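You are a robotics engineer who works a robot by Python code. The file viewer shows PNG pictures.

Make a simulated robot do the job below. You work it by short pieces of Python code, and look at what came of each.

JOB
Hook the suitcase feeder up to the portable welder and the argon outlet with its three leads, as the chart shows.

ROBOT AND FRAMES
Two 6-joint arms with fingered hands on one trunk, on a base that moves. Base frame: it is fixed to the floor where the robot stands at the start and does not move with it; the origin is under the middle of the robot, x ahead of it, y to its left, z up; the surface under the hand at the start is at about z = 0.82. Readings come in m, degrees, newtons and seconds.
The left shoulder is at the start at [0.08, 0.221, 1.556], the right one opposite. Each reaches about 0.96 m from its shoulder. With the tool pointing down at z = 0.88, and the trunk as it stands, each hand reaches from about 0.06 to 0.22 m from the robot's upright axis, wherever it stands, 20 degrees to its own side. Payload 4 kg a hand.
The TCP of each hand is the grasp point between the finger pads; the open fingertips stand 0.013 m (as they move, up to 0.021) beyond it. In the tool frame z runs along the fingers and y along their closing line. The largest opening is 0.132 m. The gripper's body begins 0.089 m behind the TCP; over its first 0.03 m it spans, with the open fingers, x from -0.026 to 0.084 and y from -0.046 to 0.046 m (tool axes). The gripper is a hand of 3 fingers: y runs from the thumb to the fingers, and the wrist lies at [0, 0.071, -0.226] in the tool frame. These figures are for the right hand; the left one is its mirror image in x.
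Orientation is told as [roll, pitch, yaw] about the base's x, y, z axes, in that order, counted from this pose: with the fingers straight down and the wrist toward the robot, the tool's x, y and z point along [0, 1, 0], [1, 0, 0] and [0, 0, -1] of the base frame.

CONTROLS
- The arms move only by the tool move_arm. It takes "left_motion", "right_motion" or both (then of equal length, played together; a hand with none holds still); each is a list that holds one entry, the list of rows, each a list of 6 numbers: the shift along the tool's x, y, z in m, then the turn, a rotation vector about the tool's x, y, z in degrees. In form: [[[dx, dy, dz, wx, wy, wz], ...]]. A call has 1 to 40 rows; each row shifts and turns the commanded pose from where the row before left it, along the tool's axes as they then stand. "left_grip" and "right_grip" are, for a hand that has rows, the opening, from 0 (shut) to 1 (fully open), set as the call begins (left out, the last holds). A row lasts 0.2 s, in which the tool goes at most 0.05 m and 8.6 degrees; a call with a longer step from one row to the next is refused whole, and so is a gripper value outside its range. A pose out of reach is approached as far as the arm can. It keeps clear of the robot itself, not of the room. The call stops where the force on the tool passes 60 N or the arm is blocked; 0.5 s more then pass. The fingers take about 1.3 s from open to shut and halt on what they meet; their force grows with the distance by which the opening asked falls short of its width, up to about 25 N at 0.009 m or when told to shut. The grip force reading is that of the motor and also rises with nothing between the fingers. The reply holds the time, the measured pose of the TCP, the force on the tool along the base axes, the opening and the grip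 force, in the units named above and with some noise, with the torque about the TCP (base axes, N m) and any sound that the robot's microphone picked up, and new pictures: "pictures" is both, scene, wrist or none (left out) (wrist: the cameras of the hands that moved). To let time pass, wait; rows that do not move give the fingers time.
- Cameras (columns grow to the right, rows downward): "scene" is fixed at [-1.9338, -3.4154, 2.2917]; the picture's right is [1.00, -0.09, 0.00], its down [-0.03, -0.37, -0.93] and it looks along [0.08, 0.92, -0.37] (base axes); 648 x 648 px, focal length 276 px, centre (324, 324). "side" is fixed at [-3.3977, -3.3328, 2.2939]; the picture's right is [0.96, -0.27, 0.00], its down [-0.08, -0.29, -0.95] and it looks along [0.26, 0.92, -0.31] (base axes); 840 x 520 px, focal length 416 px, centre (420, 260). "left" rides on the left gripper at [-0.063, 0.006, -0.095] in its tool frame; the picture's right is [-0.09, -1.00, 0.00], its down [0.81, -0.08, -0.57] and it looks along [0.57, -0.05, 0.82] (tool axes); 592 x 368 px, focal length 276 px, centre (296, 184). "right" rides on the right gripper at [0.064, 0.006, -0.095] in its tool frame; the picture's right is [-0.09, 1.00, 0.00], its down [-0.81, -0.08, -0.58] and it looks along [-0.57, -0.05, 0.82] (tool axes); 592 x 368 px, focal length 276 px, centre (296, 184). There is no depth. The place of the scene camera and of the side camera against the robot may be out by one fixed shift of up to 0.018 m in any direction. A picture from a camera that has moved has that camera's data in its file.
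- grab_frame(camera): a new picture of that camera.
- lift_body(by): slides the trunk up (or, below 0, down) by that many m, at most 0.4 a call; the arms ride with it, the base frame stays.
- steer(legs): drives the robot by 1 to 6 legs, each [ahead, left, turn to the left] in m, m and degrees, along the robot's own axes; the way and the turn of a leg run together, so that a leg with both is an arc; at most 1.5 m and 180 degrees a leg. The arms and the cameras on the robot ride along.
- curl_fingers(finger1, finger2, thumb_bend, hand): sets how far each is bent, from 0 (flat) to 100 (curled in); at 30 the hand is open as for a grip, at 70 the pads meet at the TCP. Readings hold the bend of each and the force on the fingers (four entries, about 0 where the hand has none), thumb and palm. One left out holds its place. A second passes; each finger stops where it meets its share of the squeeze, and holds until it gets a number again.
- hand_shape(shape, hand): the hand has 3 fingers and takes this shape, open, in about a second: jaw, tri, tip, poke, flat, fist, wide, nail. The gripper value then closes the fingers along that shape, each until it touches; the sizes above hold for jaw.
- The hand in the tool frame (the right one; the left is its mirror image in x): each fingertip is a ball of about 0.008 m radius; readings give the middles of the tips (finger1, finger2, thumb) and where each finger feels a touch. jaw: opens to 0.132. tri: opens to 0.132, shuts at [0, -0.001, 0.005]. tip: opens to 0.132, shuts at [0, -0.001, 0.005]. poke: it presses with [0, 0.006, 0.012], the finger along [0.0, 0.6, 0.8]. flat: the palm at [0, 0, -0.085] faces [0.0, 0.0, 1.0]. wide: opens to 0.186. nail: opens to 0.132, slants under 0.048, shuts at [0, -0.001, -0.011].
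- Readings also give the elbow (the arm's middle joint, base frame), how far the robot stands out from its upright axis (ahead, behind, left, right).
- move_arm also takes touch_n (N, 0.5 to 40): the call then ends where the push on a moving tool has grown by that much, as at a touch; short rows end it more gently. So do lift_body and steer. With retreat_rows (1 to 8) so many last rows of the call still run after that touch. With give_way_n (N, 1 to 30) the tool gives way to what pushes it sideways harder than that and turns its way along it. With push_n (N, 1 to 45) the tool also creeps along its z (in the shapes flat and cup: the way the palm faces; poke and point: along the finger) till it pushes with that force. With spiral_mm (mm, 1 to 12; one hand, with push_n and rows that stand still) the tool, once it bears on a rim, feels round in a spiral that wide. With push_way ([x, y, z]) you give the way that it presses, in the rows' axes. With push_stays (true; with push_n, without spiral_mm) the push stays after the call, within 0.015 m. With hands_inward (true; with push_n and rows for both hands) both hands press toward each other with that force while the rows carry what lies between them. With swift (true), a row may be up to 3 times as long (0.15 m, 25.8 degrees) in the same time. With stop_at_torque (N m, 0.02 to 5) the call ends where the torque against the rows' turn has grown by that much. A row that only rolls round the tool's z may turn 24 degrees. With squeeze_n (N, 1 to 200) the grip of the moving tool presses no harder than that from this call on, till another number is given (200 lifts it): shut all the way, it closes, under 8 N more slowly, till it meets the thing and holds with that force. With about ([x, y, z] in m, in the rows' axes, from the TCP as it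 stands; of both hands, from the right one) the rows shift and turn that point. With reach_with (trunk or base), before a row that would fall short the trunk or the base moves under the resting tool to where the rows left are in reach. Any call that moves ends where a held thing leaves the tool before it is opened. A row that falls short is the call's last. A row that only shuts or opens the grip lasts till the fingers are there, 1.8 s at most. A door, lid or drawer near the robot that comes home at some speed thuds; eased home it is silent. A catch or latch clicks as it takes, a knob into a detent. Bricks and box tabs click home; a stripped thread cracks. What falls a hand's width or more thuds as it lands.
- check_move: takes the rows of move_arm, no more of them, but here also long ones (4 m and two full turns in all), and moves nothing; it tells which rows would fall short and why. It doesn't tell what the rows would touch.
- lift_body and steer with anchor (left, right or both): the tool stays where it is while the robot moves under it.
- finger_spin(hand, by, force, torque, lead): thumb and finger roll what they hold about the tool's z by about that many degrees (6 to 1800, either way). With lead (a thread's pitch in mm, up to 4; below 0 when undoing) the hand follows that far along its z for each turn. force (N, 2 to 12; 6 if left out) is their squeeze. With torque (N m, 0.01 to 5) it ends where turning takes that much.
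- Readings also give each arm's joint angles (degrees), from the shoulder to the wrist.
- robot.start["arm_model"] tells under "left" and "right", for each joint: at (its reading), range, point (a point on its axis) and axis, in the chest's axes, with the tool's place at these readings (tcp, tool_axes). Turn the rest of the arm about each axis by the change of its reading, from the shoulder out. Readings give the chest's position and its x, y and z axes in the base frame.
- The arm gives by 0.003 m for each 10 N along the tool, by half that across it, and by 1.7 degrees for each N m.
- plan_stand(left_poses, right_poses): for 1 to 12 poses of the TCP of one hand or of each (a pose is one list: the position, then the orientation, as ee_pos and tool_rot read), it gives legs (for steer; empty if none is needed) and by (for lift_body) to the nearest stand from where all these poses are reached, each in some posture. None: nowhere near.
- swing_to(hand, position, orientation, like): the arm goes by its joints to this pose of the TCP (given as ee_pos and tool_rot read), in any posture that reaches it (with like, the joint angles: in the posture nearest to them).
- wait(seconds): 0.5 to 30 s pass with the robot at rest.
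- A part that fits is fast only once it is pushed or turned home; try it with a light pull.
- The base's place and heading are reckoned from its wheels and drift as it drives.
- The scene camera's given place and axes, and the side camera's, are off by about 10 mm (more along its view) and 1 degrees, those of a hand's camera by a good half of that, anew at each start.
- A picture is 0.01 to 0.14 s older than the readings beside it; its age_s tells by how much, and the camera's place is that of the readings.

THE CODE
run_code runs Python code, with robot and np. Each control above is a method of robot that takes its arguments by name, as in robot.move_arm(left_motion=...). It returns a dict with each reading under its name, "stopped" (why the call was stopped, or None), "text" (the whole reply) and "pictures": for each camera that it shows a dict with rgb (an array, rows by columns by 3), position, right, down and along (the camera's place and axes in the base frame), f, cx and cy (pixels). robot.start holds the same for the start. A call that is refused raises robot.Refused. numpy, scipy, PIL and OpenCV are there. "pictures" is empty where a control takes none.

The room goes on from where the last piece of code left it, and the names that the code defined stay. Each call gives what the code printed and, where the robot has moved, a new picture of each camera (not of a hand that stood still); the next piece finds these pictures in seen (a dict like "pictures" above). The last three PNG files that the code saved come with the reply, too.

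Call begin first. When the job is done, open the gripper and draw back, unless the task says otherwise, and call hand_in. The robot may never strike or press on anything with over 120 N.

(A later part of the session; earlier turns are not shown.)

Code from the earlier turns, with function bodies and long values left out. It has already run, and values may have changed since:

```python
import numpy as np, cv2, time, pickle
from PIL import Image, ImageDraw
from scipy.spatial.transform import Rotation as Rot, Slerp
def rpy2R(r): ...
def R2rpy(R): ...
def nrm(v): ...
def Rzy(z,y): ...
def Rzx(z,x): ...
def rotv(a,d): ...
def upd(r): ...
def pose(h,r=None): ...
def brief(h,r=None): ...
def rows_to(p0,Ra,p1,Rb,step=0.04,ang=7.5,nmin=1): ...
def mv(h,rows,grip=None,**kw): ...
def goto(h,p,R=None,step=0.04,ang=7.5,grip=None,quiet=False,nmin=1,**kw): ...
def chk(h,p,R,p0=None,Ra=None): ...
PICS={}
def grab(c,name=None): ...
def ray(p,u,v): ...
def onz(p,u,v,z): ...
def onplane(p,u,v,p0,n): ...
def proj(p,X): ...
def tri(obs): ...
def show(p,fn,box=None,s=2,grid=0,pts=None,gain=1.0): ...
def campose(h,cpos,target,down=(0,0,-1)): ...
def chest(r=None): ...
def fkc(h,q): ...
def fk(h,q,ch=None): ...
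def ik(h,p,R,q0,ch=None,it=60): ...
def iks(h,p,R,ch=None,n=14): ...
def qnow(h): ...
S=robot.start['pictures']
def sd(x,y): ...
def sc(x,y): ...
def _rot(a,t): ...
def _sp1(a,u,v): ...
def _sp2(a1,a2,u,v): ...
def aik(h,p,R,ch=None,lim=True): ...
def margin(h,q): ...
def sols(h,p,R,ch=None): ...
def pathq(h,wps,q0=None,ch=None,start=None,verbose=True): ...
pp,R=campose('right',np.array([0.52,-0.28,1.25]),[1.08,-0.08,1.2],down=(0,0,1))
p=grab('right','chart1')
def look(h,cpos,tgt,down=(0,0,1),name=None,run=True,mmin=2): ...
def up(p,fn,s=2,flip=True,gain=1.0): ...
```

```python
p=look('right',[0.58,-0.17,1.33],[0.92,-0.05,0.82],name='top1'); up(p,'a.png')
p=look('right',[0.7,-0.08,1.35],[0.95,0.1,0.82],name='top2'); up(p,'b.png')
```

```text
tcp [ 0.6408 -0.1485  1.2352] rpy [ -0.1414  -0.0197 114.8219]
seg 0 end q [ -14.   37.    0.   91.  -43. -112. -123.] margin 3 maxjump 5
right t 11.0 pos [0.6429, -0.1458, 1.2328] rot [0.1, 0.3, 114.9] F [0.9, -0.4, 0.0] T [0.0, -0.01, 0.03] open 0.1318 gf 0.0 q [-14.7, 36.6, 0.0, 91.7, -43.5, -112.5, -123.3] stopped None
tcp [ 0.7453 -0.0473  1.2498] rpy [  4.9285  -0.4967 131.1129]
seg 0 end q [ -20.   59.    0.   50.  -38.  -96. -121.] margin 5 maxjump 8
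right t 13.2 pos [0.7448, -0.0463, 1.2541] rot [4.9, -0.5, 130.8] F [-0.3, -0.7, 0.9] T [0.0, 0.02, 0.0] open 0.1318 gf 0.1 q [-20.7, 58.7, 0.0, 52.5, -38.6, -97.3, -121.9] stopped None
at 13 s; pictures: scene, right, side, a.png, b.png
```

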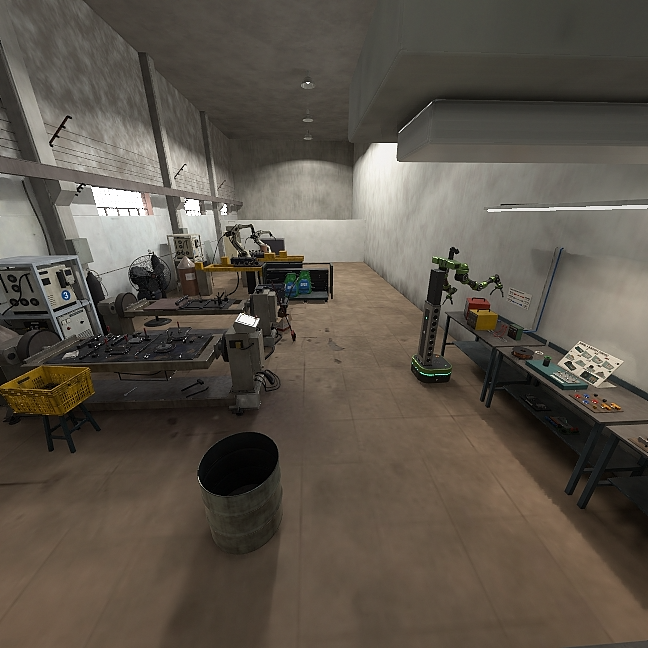

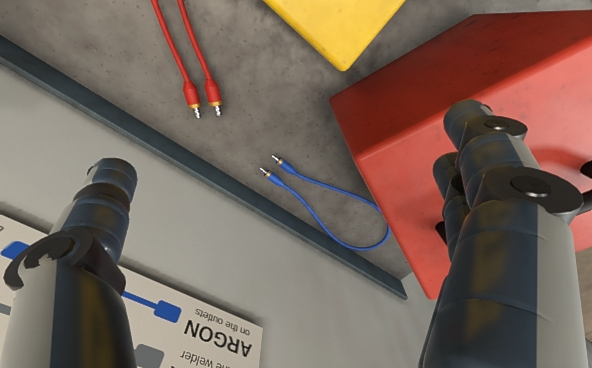

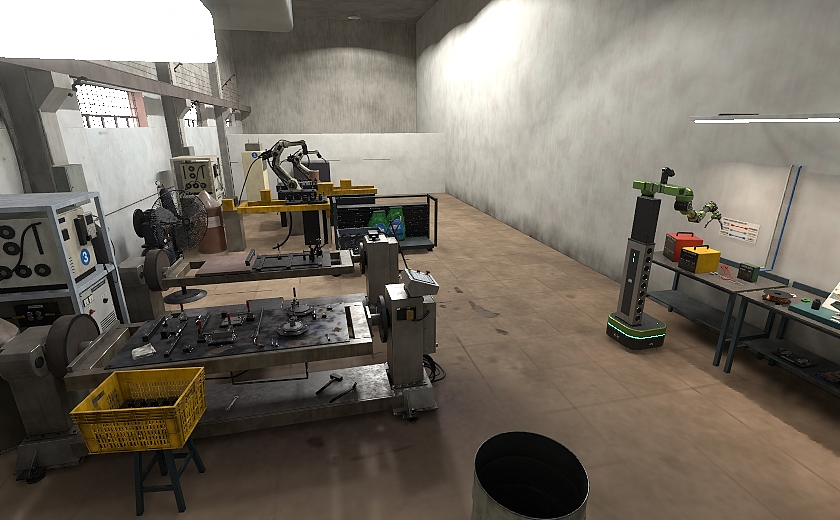

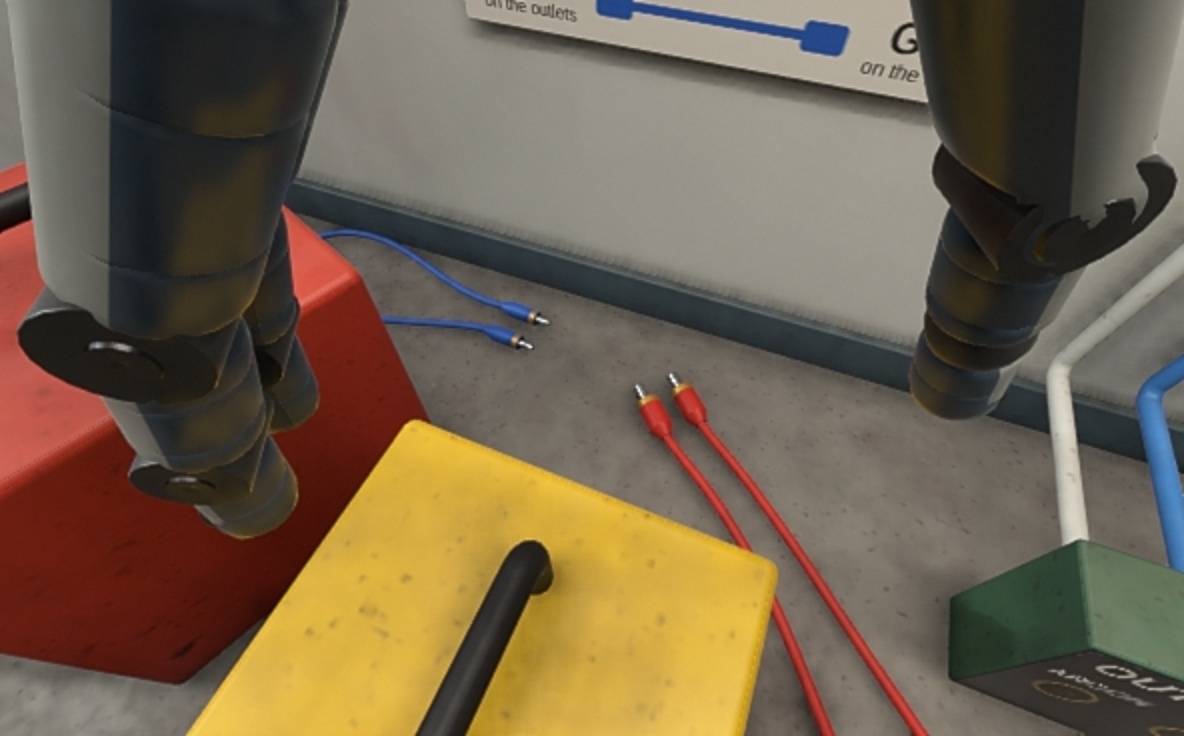

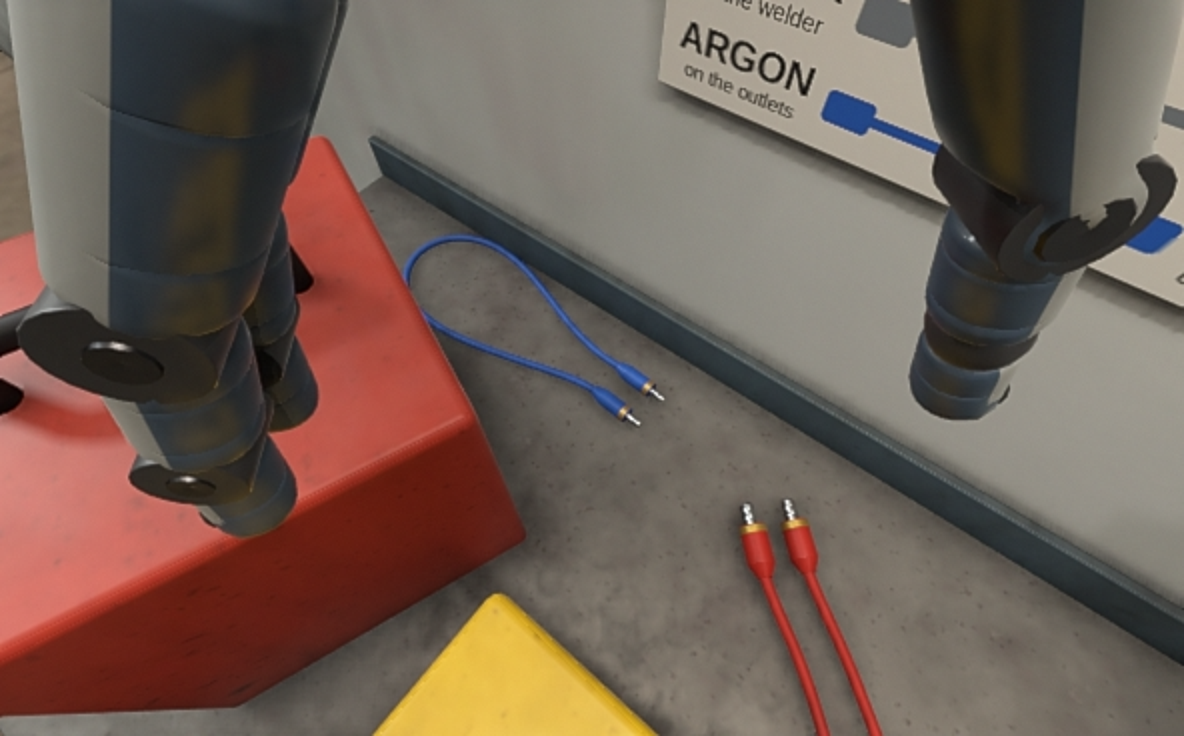

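```python
p=look('right',[0.45,-0.3,1.33],[0.68,-0.3,0.82],name='top3'); 
if p is not None: up(p,'a.png')
for c,t in [([0.3,-0.1,1.3],[0.55,0.05,0.85]),([0.25,-0.25,1.15],[0.55,0.0,0.9]),([0.2,-0.25,1.05],[0.55,0.05,0.9])]:
    look('right',c,t,run=False)
```

```text
tcp [ 0.4953 -0.2999  1.2246] rpy [10.7962 -1.0434 95.2801]
seg 0 end q [   1.   24.    0.  112.  -53. -127. -137.] margin -12 maxjump 6
NOT RUN -11.650602037027994
tcp [ 0.3519 -0.0687  1.2026] rpy [  2.169   -0.2373 126.3405]
seg 0 end q [ -42.    5.    0.  135.  -57. -131. -128.] margin -16 maxjump 7
NOT RUN -15.685113493488927
tcp [ 0.3233 -0.1888  1.0864] rpy [-22.1671   2.0052 134.801 ]
seg 0 end q [ -11.  -40.    0.  144.  -26.  -65. -113.] margin 3 maxjump 8
NOT RUN 2.8730737186135684
tcp [ 0.2823 -0.1794  1.0125] rpy [-36.7356   3.1987 134.9318]
seg 0 end q [  -2.  -53.    0.  130.  -25.  -26. -102.] margin 12 maxjump 8
NOT RUN 11.886238501735079
at 13 s; pictures: none, as the robot has not moved
```

```python
def F(n,X,Y,s=2): return (PICS[n],592-X/s,368-Y/s)
for n,o in [('yel top BL',[F('top1',415,421),F('top2',498,594)]),('red top BR',[F('top1',358,275),F('top2',472,415)]),('red bot FR',[F('top1',182,684),F('top2',240,706)]),
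 ('blue tip1',[F('top1',549,322),F('top2',663,400)]),('blue tip2',[F('top1',533,347),F('top2',640,425)]),('red tip1',[F('top1',638,385),F('top2',746,504)]),('red tip2',[F('top1',672,374),F('top2',788,500)]),
 ('green top BL',[F('top1',1083,541),(PICS['o1'],296,179)]),('green bot BL',[F('top1',950,676),(PICS['o1'],296,110)])]:
    print(n,*tri(o))
print('red bot BR',onz(*F('top2',525,537),0.82))
print('red top BL',onz(*F('top2',325,138),1.06))
print('yel top BR',onz(*F('top1',775,565),1.02))
print('lip', onz(*F('top2',382,175),0.82),onz(*F('top2',1184,660),0.82))
for uv in [(405,280),(460,238),(520,265),(600,350),(580,380),(440,330)]: print(onz(*F('top2',*uv),0.823))
```

```text
yel top BL [ 0.7053 -0.0084  1.0266] [array([-0.3,  0. ]), array([ 0.3, -0. ])]
red top BR [0.7676 0.0553 1.073 ] [array([-0.3, -0. ]), array([ 0.3, -0. ])]
red bot FR [0.5163 0.1545 0.8168] [array([-1.4,  0.4]), array([ 1.3, -0.2])]
blue tip1 [0.9619 0.0185 0.822 ] [array([-0.4,  0.1]), array([ 0.4, -0. ])]
blue tip2 [0.925  0.0237 0.8164] [array([-0.5,  0.1]), array([ 0.5, -0. ])]
red tip1 [ 0.9124 -0.1073  0.822 ] [array([-0.6,  0.2]), array([ 0.7, -0.1])]
red tip2 [ 0.9403 -0.1388  0.8208] [array([-0.7,  0.3]), array([ 0.8, -0.1])]
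green top BL [ 0.7908 -0.425   0.9752] [array([ 3.1, -1. ]), array([-1.2,  1.7])]
green bot BL [ 0.7178 -0.4061  0.8785] [array([-7.3,  2. ]), array([ 4.2, -4.9])]
red bot BR [0.763  0.0472 0.82  ]
red top BL [0.8872 0.326  1.06  ]
yel top BR [ 0.6951 -0.2349  1.02  ]
lip [1.0337 0.5274 0.82  ] [ 1.0123 -0.4765  0.82  ]
[0.9172 0.3626 0.823 ]
[1.0079 0.3548 0.823 ]
[1.0181 0.2631 0.823 ]
[0.9743 0.1094 0.823 ]
[0.9297 0.1048 0.823 ]
[0.8882 0.2762 0.823 ]
at 13 s; pictures: none, as the robot has not moved
```

```python
h3=r'''
OB={}
def addbox(n,c,half,yaw): OB[n]=(np.array(c,float),np.array(half,float),rotv([0,0,1],yaw))
def dbox(P,b):
    c,hf,R=b;d=np.abs((P-c)@R)-hf
    return np.linalg.norm(np.maximum(d,0),axis=1)+np.minimum(d.max(1),0)
def spheres(h,q,ch=None,op=0.13):
    p,R,pts=fk(h,q,ch);S=[];sx=1 if h=='right' else -1
    for t in np.linspace(0,1,6): S.append((*(pts[1]+(pts[3]-pts[1])*t),0.065,0))
    for t in np.linspace(0,1,7): S.append((*(pts[3]+(pts[5]-pts[3])*t),0.055,1))
    S.append((*pts[5],0.065,2))
    for l,r,k in [((0,0.045,-0.19),0.05,3),((0,0.015,-0.15),0.045,3),((0,0.02,-0.11),0.028,4),((0,-0.02,-0.11),0.028,4),((0.064,0.02,-0.105),0.025,5),((0.064,-0.02,-0.105),0.025,5)]:
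        S.append((*(p+R@(np.array(l)*[sx,1,1])),r,k))
    w=op/2+0.008
    for x,s in ((0.012,1),(-0.012,1),(0,-1)):
        S.append((*(p+R@np.array([x,s*w,0.005])),0.008,7))
        S.append((*(p+R@np.array([x*1.2,s*(w*0.6+0.025),-0.04])),0.012,6))
    return np.array(S)
PN=['upper','fore','wrist','flange','palm','cam','knuckle','tip']
def clear(h,q,ch=None,op=0.13,skip=()):
    S=spheres(h,q,ch,op);S=S[~np.isin(S[:,4],skip)];best=(9,'','')
    for n,b in OB.items():
        d=dbox(S[:,:3],b)-S[:,3];i=d.argmin()
        if d[i]<best[0]: best=(round(float(d[i]),3),n,PN[int(S[i,4])])
    return best
def pathc(h,wps,op=0.13,skip=(),verbose=True,**kw):
    Q,m=pathq(h,wps,verbose=verbose,**kw)
    if Q is None: return -999,-9
    c=min(clear(h,q,kw.get('ch'),op,skip) for q in Q[::2]+[Q[-1]])
    if verbose: print('margin %.0f'%m,'clear',c)
    return m,c[0]
def go(h,wps,op=0.13,cmin=0.015,mmin=2,skip=(),**kw):
    m,c=pathc(h,wps,op,skip)
    if m<mmin or c<cmin: raise RuntimeError('path refused %s %s'%(m,c))
    for a,b in wps:
        r=goto(h,a,b,**kw)
        if r['stopped'] or 'out of reach' in r['text']:
            print([l for l in r['text'].split('\n') if 'reach' in l or 'stop' in l]); raise RuntimeError('stopped')
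    return r
def view(h,cpos,tgt,name=None,run=True,rolls=range(0,360,15),op=0.13):
    cpos=np.array(cpos,float);a=nrm(np.array(tgt)-cpos);best=None
    d0=np.array([0,0,1.]) if abs(a[2])<0.95 else np.array([1.,0,0])
    for ro in rolls:
        pp,R=campose(h,cpos,tgt,rotv(a,ro)@nrm(d0-a*(a@d0)))
        if not aik(h,pp,R): continue
        m,c=pathc(h,[(pp,R)],op,verbose=False)
        if m>3 and c>0.025:
            sc=min(m,20)-0.08*np.degrees(Rot.from_matrix(pose(h)[1].T@R).magnitude())
            if best is None or sc>best[0]: best=(sc,ro,pp,R,m,c)
    if best is None: print('no view');return None
    print('view roll',best[1],'margin %.0f clear %.3f'%best[4:],best[2],R2rpy(best[3]))
    if run:
        go(h,[(best[2],best[3])],op)
        return grab(h,name)
'''
open('h3.py','w').write(h3);exec(h3)
addbox('table',[0.66,-0.1,0.80],[0.38,0.66,0.02],0)
addbox('wall',[1.14,0,1.3],[0.1,2,1],0)
addbox('yel',[0.55,-0.115,0.925],[0.155,0.115,0.105],-2.5)
addbox('yelh',[0.55,-0.115,1.05],[0.09,0.015,0.025],-2.5)
addbox('red',[0.695,0.23,0.948],[0.14,0.14,0.128],-23)
addbox('redh',[0.695,0.23,1.10],[0.09,0.015,0.025],-23)
addbox('grn',[0.76,-0.495,0.9],[0.05,0.08,0.08],-3)
p=view('right',[0.45,-0.38,1.25],[0.58,-0.4,0.82],'top3')
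if p is not None: show(p,'a.png',grid=50)
p=view('right',[0.17,-0.2,1.08],[0.45,-0.05,0.9],'front1')
if p is not None: up(p,'b.png')
```

```text
view roll 315 margin 11 clear 0.102 [ 0.4817 -0.3865  1.14  ] [ 26.0377  11.365  139.1302]
seg 0 end q [   3.    5.    0.  115.  -47.  -86. -161.] margin 11 maxjump 5
margin 11 clear (0.102, 'yelh', 'tip')
right t 16.3 pos [0.4828, -0.389, 1.1401] rot [25.7, 11.1, 139.3] F [0.4, -0.3, 1.1] T [-0.02, -0.02, 0.01] open 0.1318 gf 0.0 q [3.6, 4.7, 0.0, 115.8, -46.6, -85.8, -161.8] stopped None
view roll 345 margin 10 clear 0.051 [ 0.2573 -0.1538  1.0217] [-23.2436  15.1619 130.7918]
seg 0 end q [-73. -44.   0. 131. -58. -99. -55.] margin 10 maxjump 12
margin 10 clear (0.051, 'yel', 'tip')
right t 19.6 pos [0.258, -0.1549, 1.0153] rot [-22.8, 15.3, 130.9] F [0.0, -0.3, 0.2] T [0.02, 0.02, 0.0] open 0.1318 gf 0.1 q [-73.1, -44.3, 0.0, 130.1, -58.2, -98.0, -54.4] stopped None
at 20 s; pictures: scene, right, side, a.png, b.png
```

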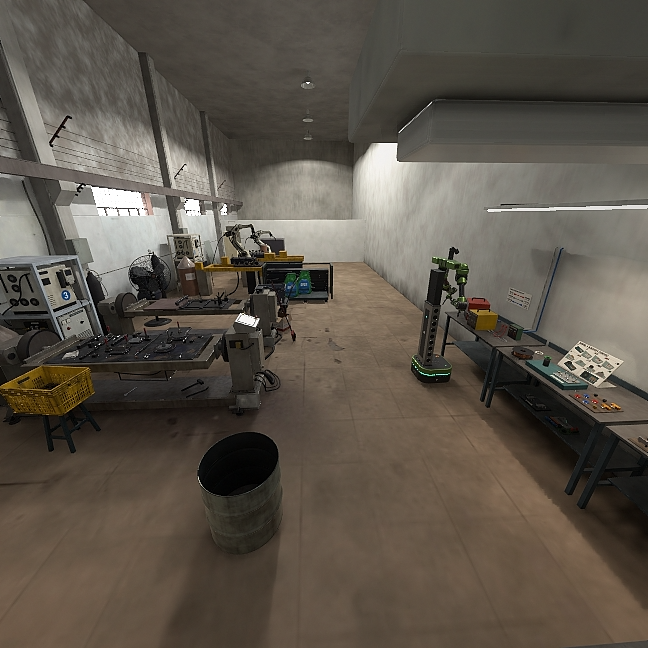

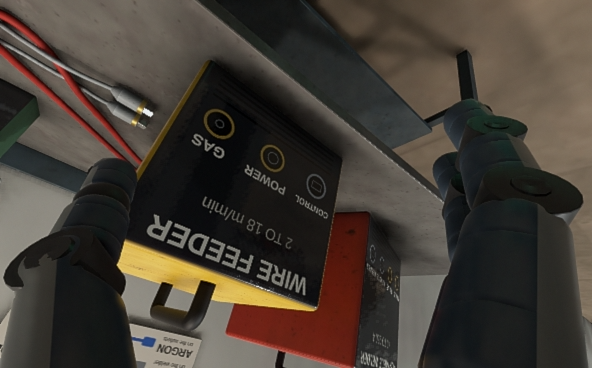

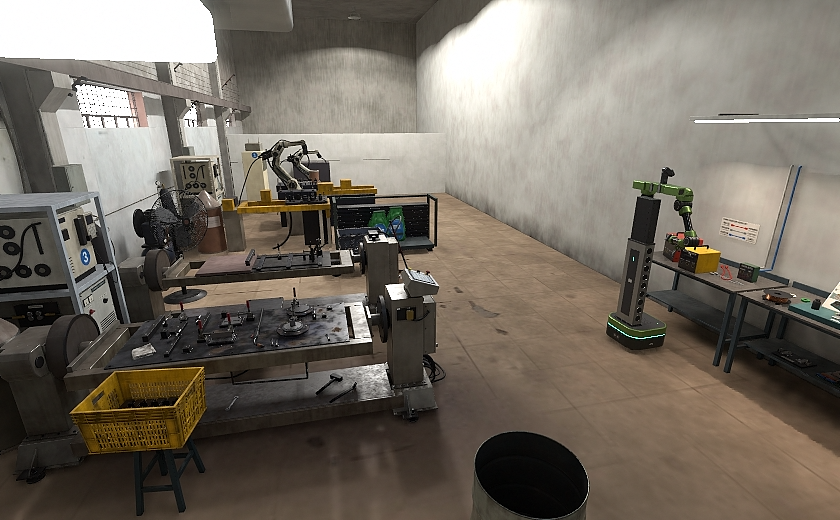

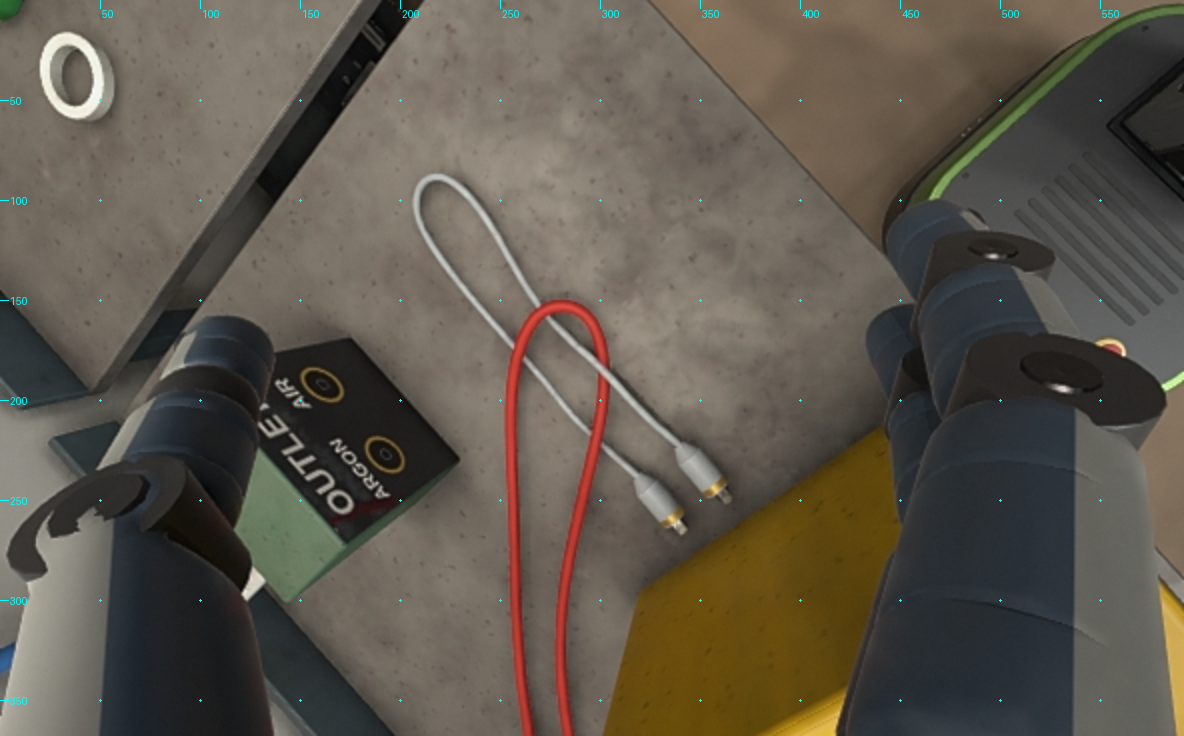

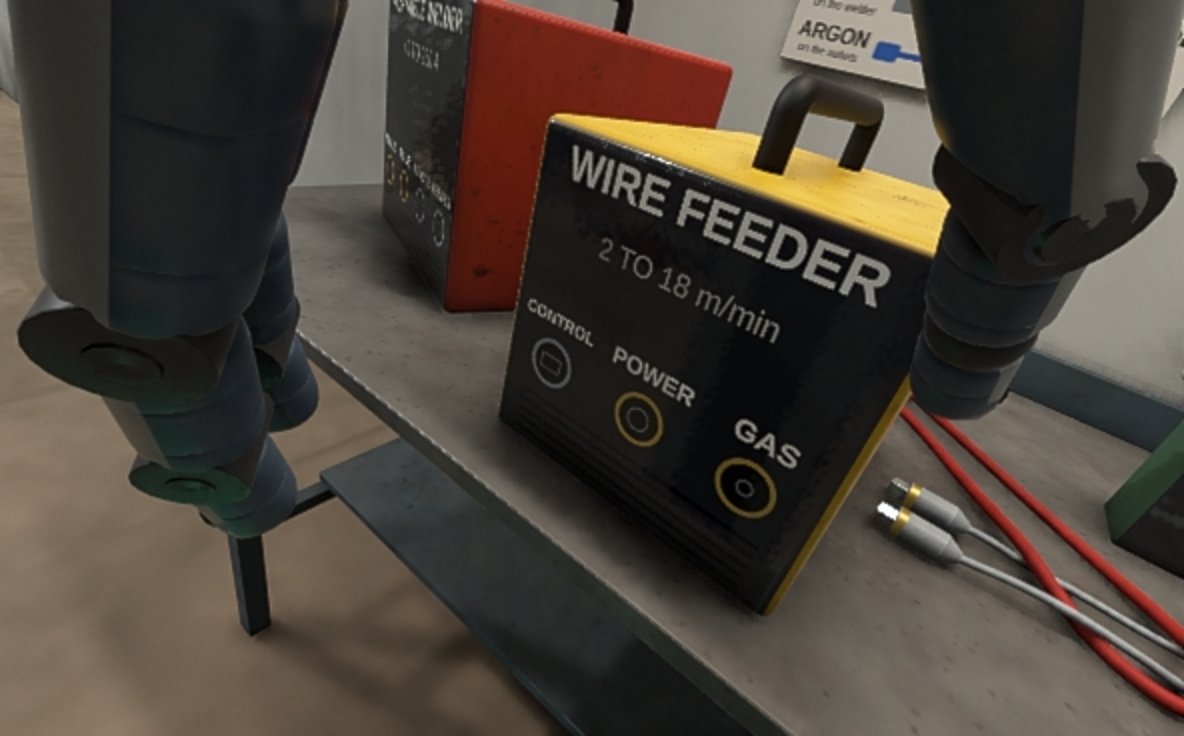

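```python
p,R=pose('left')
go('left',[(p,rpy2R([0,0,-45])),(p+[-0.03,0,0.03],rpy2R([0,0,-90]))])
p=view('left',[0.33,0.38,1.0],[0.57,0.28,0.92],'weld1')
if p is not None: up(p,'a.png',2.5,gain=1.3)
```

```text
seg 0 end q [ 38.  24.   0.  62. -40. -92. -82.] margin 6 maxjump 4
seg 1 end q [  42.   10.    0.   86.  -31.  -70. -128.] margin 25 maxjump 5
margin 6 clear (0.109, 'table', 'tip')
left t 22.1 pos [0.4417, 0.5934, 0.9431] rot [0.0, 0.1, -44.9] F [0.0, 0.6, 0.3] T [0.01, 0.0, -0.01] open 0.1316 gf 0.0 q [38.1, 23.0, 0.0, 63.9, -39.8, -92.1, -82.5] stopped None
left t 24.0 pos [0.4122, 0.5925, 0.9721] rot [0.3, 0.0, -90.2] F [0.7, -0.4, 0.1] T [0.0, -0.02, -0.01] open 0.1316 gf 0.1 q [42.3, 10.0, 0.0, 87.2, -30.0, -70.3, -128.9] stopped None
view roll 345 margin 38 clear 0.118 [0.4297 0.3378 0.9639] [  38.2195  -10.9908 -112.4794]
seg 0 end q [  33.  -20.    0.  109.    8.  -46. -132.] margin 38 maxjump 3
margin 38 clear (0.118, 'table', 'tip')
left t 27.0 pos [0.4302, 0.3357, 0.9623] rot [38.1, -10.8, -112.4] F [0.4, -1.0, -0.4] T [0.02, -0.01, 0.03] open 0.1316 gf 0.0 q [33.1, -20.2, 0.0, 109.8, 7.8, -45.6, -131.3] stopped None
at 27 s; pictures: scene, left, side, a.png
```

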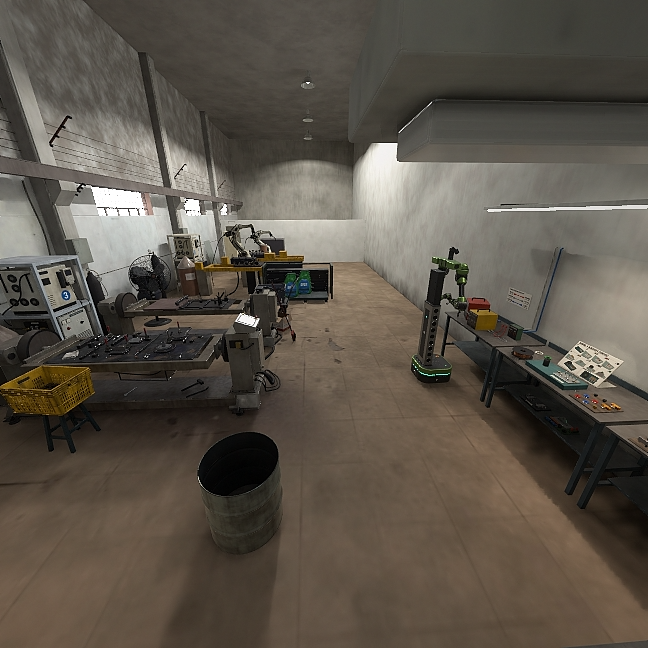

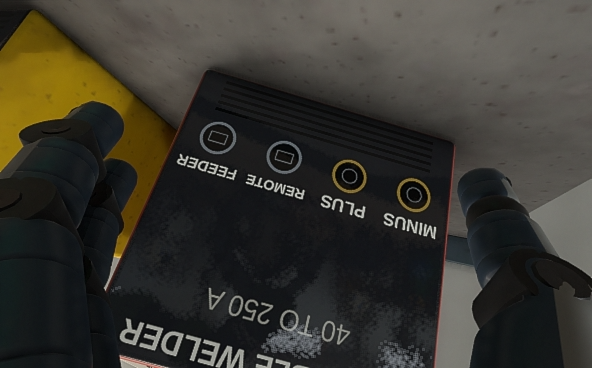

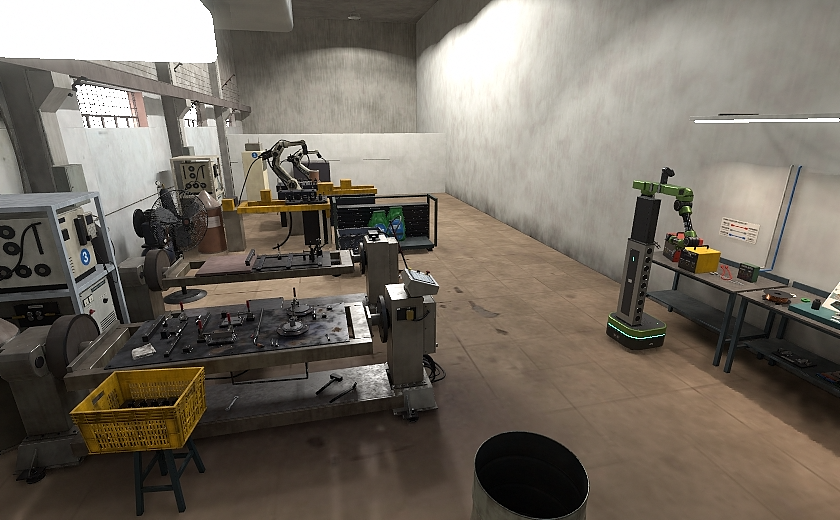

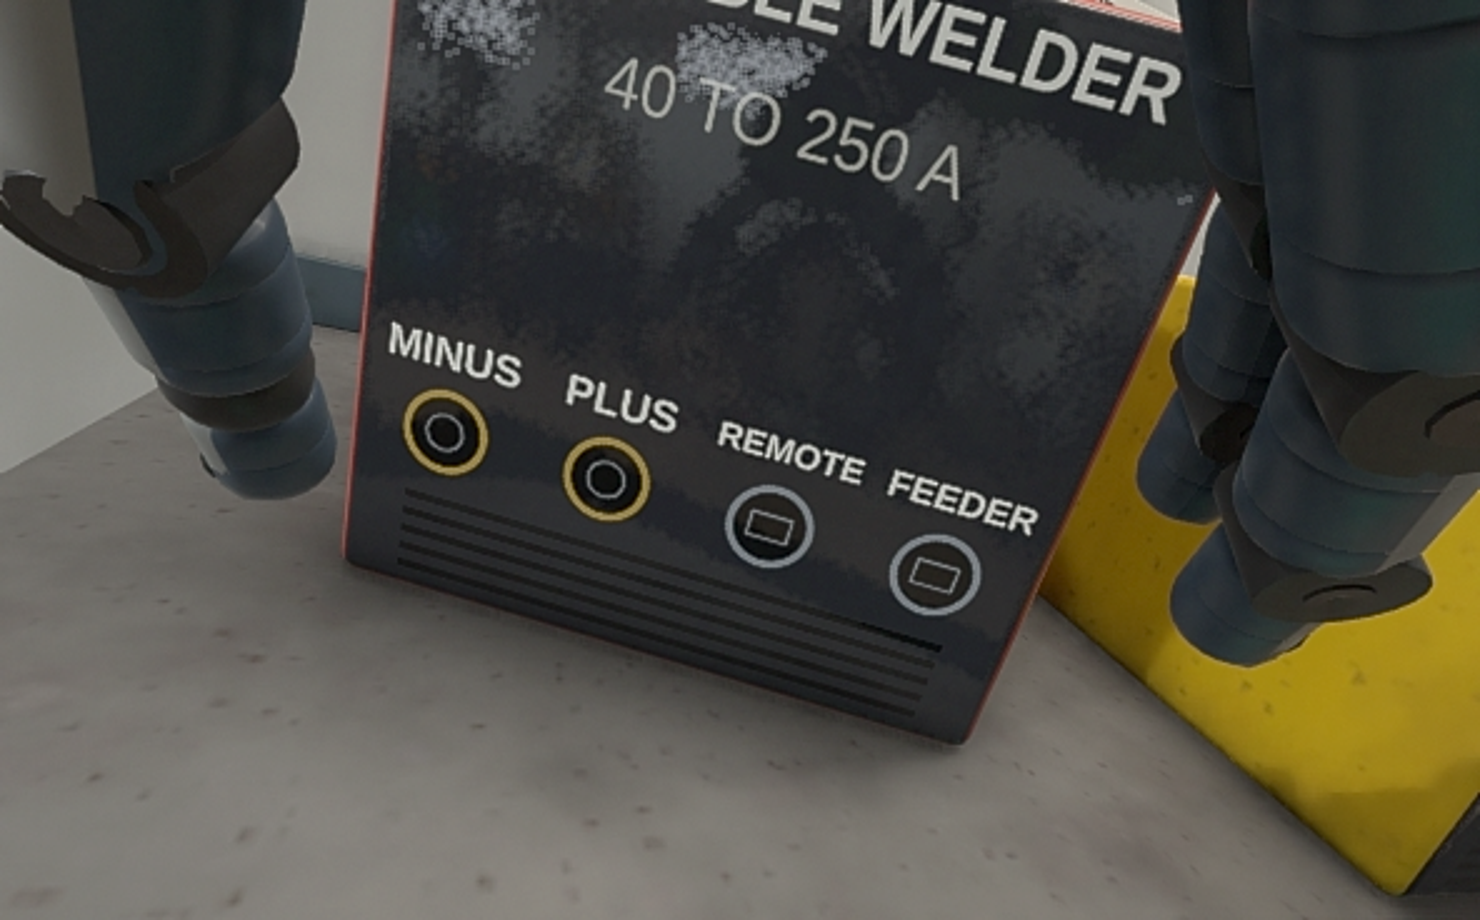

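```python
P=PICS['top3']
print('table edge',onz(P,325,0,0.82),onz(P,440,123,0.82))
print('table right edge',onz(P,212,0,0.82),onz(P,100,155,0.82))
for z in (0.2,0.25,0.3):
    print('base front',z,onz(P,447,110,z),onz(P,462,92,z),onz(P,585,195,z),onz(P,570,5,z))
print('grey',[onz(P,*uv,0.832) for uv in [(341,266),(335,260),(319,237),(364,250),(358,244),(340,222)]])
print('yel',onz(P,320,295,0.82),onz(P,440,215,0.82))
print('green',onz(P,229,230,0.82),onz(P,175,169,0.82))
print('feeder bottom corners',onz(*F('front1',500,416),0.82),onz(*F('front1',765,614),0.82))
print('table edge',onz(*F('front1',305,340),0.82),onz(*F('front1',790,730),0.82))
print('weld bottom',onz(*F('weld1',345,562,2.5),0.82),onz(*F('weld1',965,744,2.5),0.82),onz(*F('weld1',1400,895,2.5),0.82))
print('leg foot',onz(*F('front1',255,632),0.0))
for z in (0.25,0.3,0.35,0.4): print('shelf',z,onz(*F('front1',322,472),z),onz(*F('front1',560,736),z))
for rp in ([0,0,180],[0,-30,0],):
    R=rpy2R([0,0,180]) if rp[2] else rotv([0,1,0],-25)@rpy2R([0,0,180])
    try: print(robot.plan_stand(right_poses=[[0.93,0.06,0.835]+list(R2rpy(R))])['text'])
    except Exception as e: print(e)
r=robot.grab_frame(camera='side')
Image.fromarray(r['pictures']['side']['rgb']).crop((590,220,780,390)).resize((1140,1020),Image.LANCZOS).save('a.png')
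```

```text
table edge [ 0.3626 -0.5572  0.82  ] [ 0.3707 -0.3204  0.82  ]
table right edge [ 0.473  -0.6955  0.82  ] [ 0.825  -0.7063  0.82  ]
base front 0.2 [ 0.2102 -0.2447  0.2   ] [ 0.142  -0.2558  0.2   ] [0.1068 0.2475 0.2   ] [-0.2077 -0.2334  0.2   ]
base front 0.25 [ 0.2218 -0.2514  0.25  ] [ 0.1567 -0.2619  0.25  ] [0.1232 0.2174 0.25  ] [-0.1763 -0.2406  0.25  ]
base front 0.3 [ 0.2333 -0.258   0.3   ] [ 0.1715 -0.2681  0.3   ] [0.1397 0.1873 0.3   ] [-0.1448 -0.2478  0.3   ]
grey [array([ 0.6206, -0.2564,  0.832 ]), array([ 0.6209, -0.2699,  0.832 ]), array([ 0.6132, -0.3143,  0.832 ]), array([ 0.5744, -0.2533,  0.832 ]), array([ 0.5746, -0.2664,  0.832 ]), array([ 0.5707, -0.3103,  0.832 ])]
yel [ 0.6904 -0.2368  0.82  ] [ 0.4571 -0.2199  0.82  ]
green [ 0.7324 -0.4272  0.82  ] [ 0.7266 -0.5739  0.82  ]
feeder bottom corners [0.4407 0.0069 0.82  ] [ 0.4301 -0.216   0.82  ]
table edge [0.3856 0.1709 0.82  ] [ 0.3762 -0.2486  0.82  ]
weld bottom [0.6394 0.4221 0.82  ] [0.5178 0.1646 0.82  ] [0.4298 0.0138 0.82  ]
leg foot [0.4525 0.4919 0.    ]
shelf 0.25 [0.6308 0.558  0.25  ] [ 0.5811 -0.0878  0.25  ]
shelf 0.3 [0.603  0.5119 0.3   ] [ 0.5564 -0.0947  0.3   ]
shelf 0.35 [0.5753 0.4659 0.35  ] [ 0.5316 -0.1017  0.35  ]
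shelf 0.4 [0.5475 0.4198 0.4   ] [ 0.5068 -0.1086  0.4   ]
legs: [[0.3, 0.15, 0.0]]
by: -0.2
legs: [[0.225, 0.075, 0.0]]
by: -0.3
at 27 s; pictures: scene, side, a.png
```

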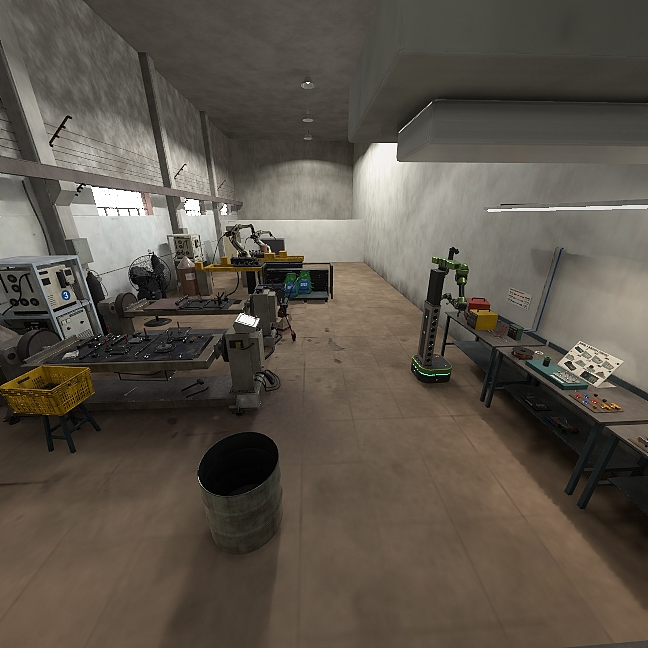

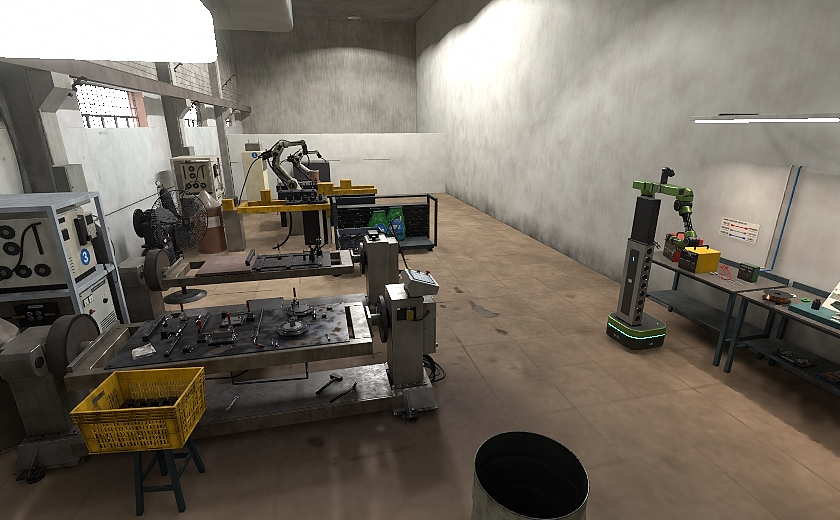

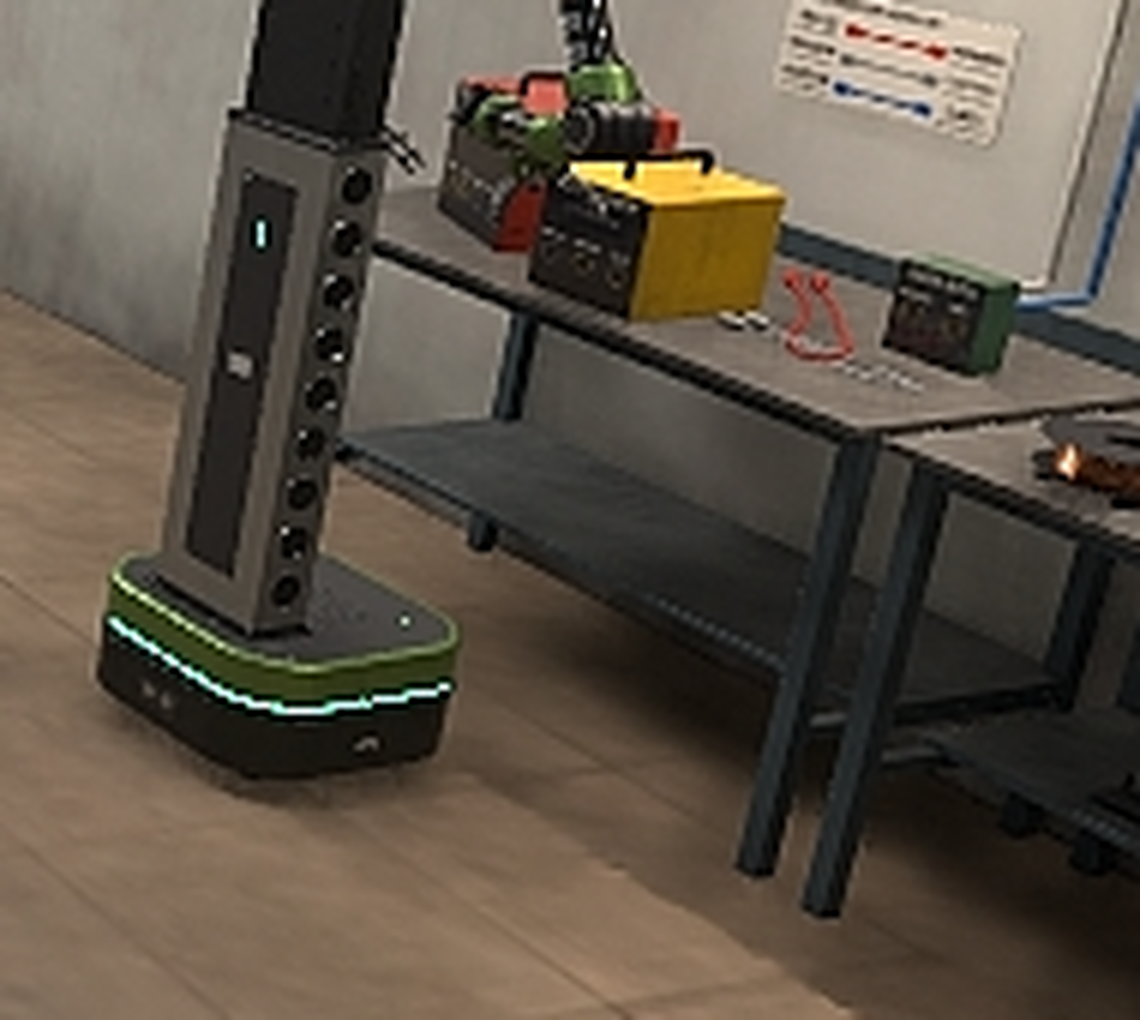

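```python
addbox('table',[0.705,-0.085,0.80],[0.33,0.62,0.02],-2)
addbox('yel',[0.568,-0.113,0.924],[0.135,0.115,0.104],-2.7)
addbox('yelh',[0.568,-0.113,1.05],[0.085,0.012,0.025],-2.7)
addbox('red',[0.702,0.236,0.947],[0.138,0.143,0.127],-25)
addbox('redh',[0.702,0.236,1.10],[0.09,0.012,0.025],-25)
addbox('grn',[0.77,-0.5,0.89],[0.045,0.076,0.07],-2)
HP={}
def grab(c,name=None):
    r=robot.grab_frame(camera=c)
    p=dict(r['pictures'][c]); p['cam']=c
    if name: PICS[name]=p
    return p
r=robot.grab_frame(camera='left'); print(r.keys())
PICS['weld1']['cam']='left'
for n in ['o1','chart1','top1','top2','top3','front1']: PICS[n]['cam']='right'
W=np.array([0.578,0.29,0.89])
for i,(c,ro) in enumerate([([0.40,0.46,0.98],[-30,-45]),([0.42,0.33,1.06],[0,15]),([0.36,0.22,0.95],[30,45,15]),([0.38,0.36,0.92],[-60,-45,-30]),([0.33,0.30,1.08],[45,60,30])]):
    try: view('left',c,W,'wl%d'%i,rolls=ro)
    except RuntimeError as e: print(e)
def sheet(names,fn,cols=2,gain=1.3):
    ims=[(255*(PICS[n]['rgb']/255.)**(1/gain)).astype(np.uint8) for n in names if n in PICS]
    while len(ims)%cols: ims.append(np.zeros_like(ims[0]))
    Image.fromarray(np.vstack([np.hstack(ims[i:i+cols]) for i in range(0,len(ims),cols)])).save(fn)
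sheet(['wl%d'%i for i in range(5)],'a.png')
```

```text
dict_keys(['stopped', 'text', 'taken', 'pictures'])
view roll -45 margin 27 clear 0.062 [0.4757 0.3851 0.9389] [  31.5636  -38.9196 -120.8763]
seg 0 end q [  41.    9.    0.   77.   21.  -74. -145.] margin 27 maxjump 7
margin 27 clear (0.062, 'table', 'tip')
left t 28.7 pos [0.4745, 0.3866, 0.9385] rot [31.9, -39.3, -121.0] F [0.5, -0.3, -0.1] T [-0.04, -0.01, -0.03] open 0.1316 gf 0.0 q [41.0, 8.6, 0.0, 77.9, 21.8, -74.7, -145.0] stopped None
view roll 0 margin 30 clear 0.054 [0.4946 0.3112 0.9757] [   8.685     0.8443 -109.5472]
seg 0 end q [   5.   -3.    0.  102.  -34.  -75. -110.] margin 30 maxjump 6
margin 30 clear (0.054, 'red', 'tip')
left t 31.1 pos [0.4967, 0.3099, 0.9767] rot [8.4, 1.0, -109.4] F [0.3, -0.4, 0.8] T [0.01, 0.02, -0.01] open 0.1316 gf 0.0 q [4.9, -3.2, 0.0, 102.9, -34.6, -75.9, -110.0] stopped None
view roll 15 margin 29 clear 0.027 [0.4642 0.2543 0.9185] [ 38.5369  17.9339 -80.4331]
seg 0 end q [-22. -11.   0.  88. -68. -86. -38.] margin 29 maxjump 8
margin 29 clear (0.027, 'red', 'tip')
left t 32.9 pos [0.4628, 0.2559, 0.9189] rot [38.4, 18.0, -80.7] F [-0.5, -0.7, 0.0] T [0.01, -0.02, 0.0] open 0.1316 gf 0.0 q [-22.1, -11.9, 0.0, 88.6, -68.6, -85.5, -37.8] stopped None
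view roll -30 margin 35 clear 0.031 [0.4857 0.3212 0.9014] [  47.5087  -25.7243 -108.9813]
seg 0 end q [  32.  -10.    0.   87.   20.  -39. -125.] margin 35 maxjump 11
margin 35 clear (0.031, 'red', 'tip')
left t 35.0 pos [0.4842, 0.3219, 0.9023] rot [47.7, -25.8, -109.1] F [0.4, 0.1, 0.0] T [0.01, -0.04, -0.02] open 0.1316 gf 0.1 q [32.7, -10.6, 0.0, 88.1, 21.0, -39.1, -126.3] stopped None
view roll 30 margin 31 clear 0.050 [0.4192 0.2979 1.0088] [  11.1075   24.5687 -117.4234]
seg 0 end q [-10. -22.   0. 116. -61. -68. -95.] margin 31 maxjump 7
margin 31 clear (0.05, 'table', 'tip')
left t 37.3 pos [0.4201, 0.2975, 1.0071] rot [11.2, 24.6, -117.4] F [0.6, -0.5, -0.9] T [-0.03, -0.02, 0.01] open 0.1316 gf 0.1 q [-10.6, -23.0, 0.0, 116.6, -61.7, -68.0, -93.8] stopped None
at 37 s; pictures: scene, left, side, a.png
```

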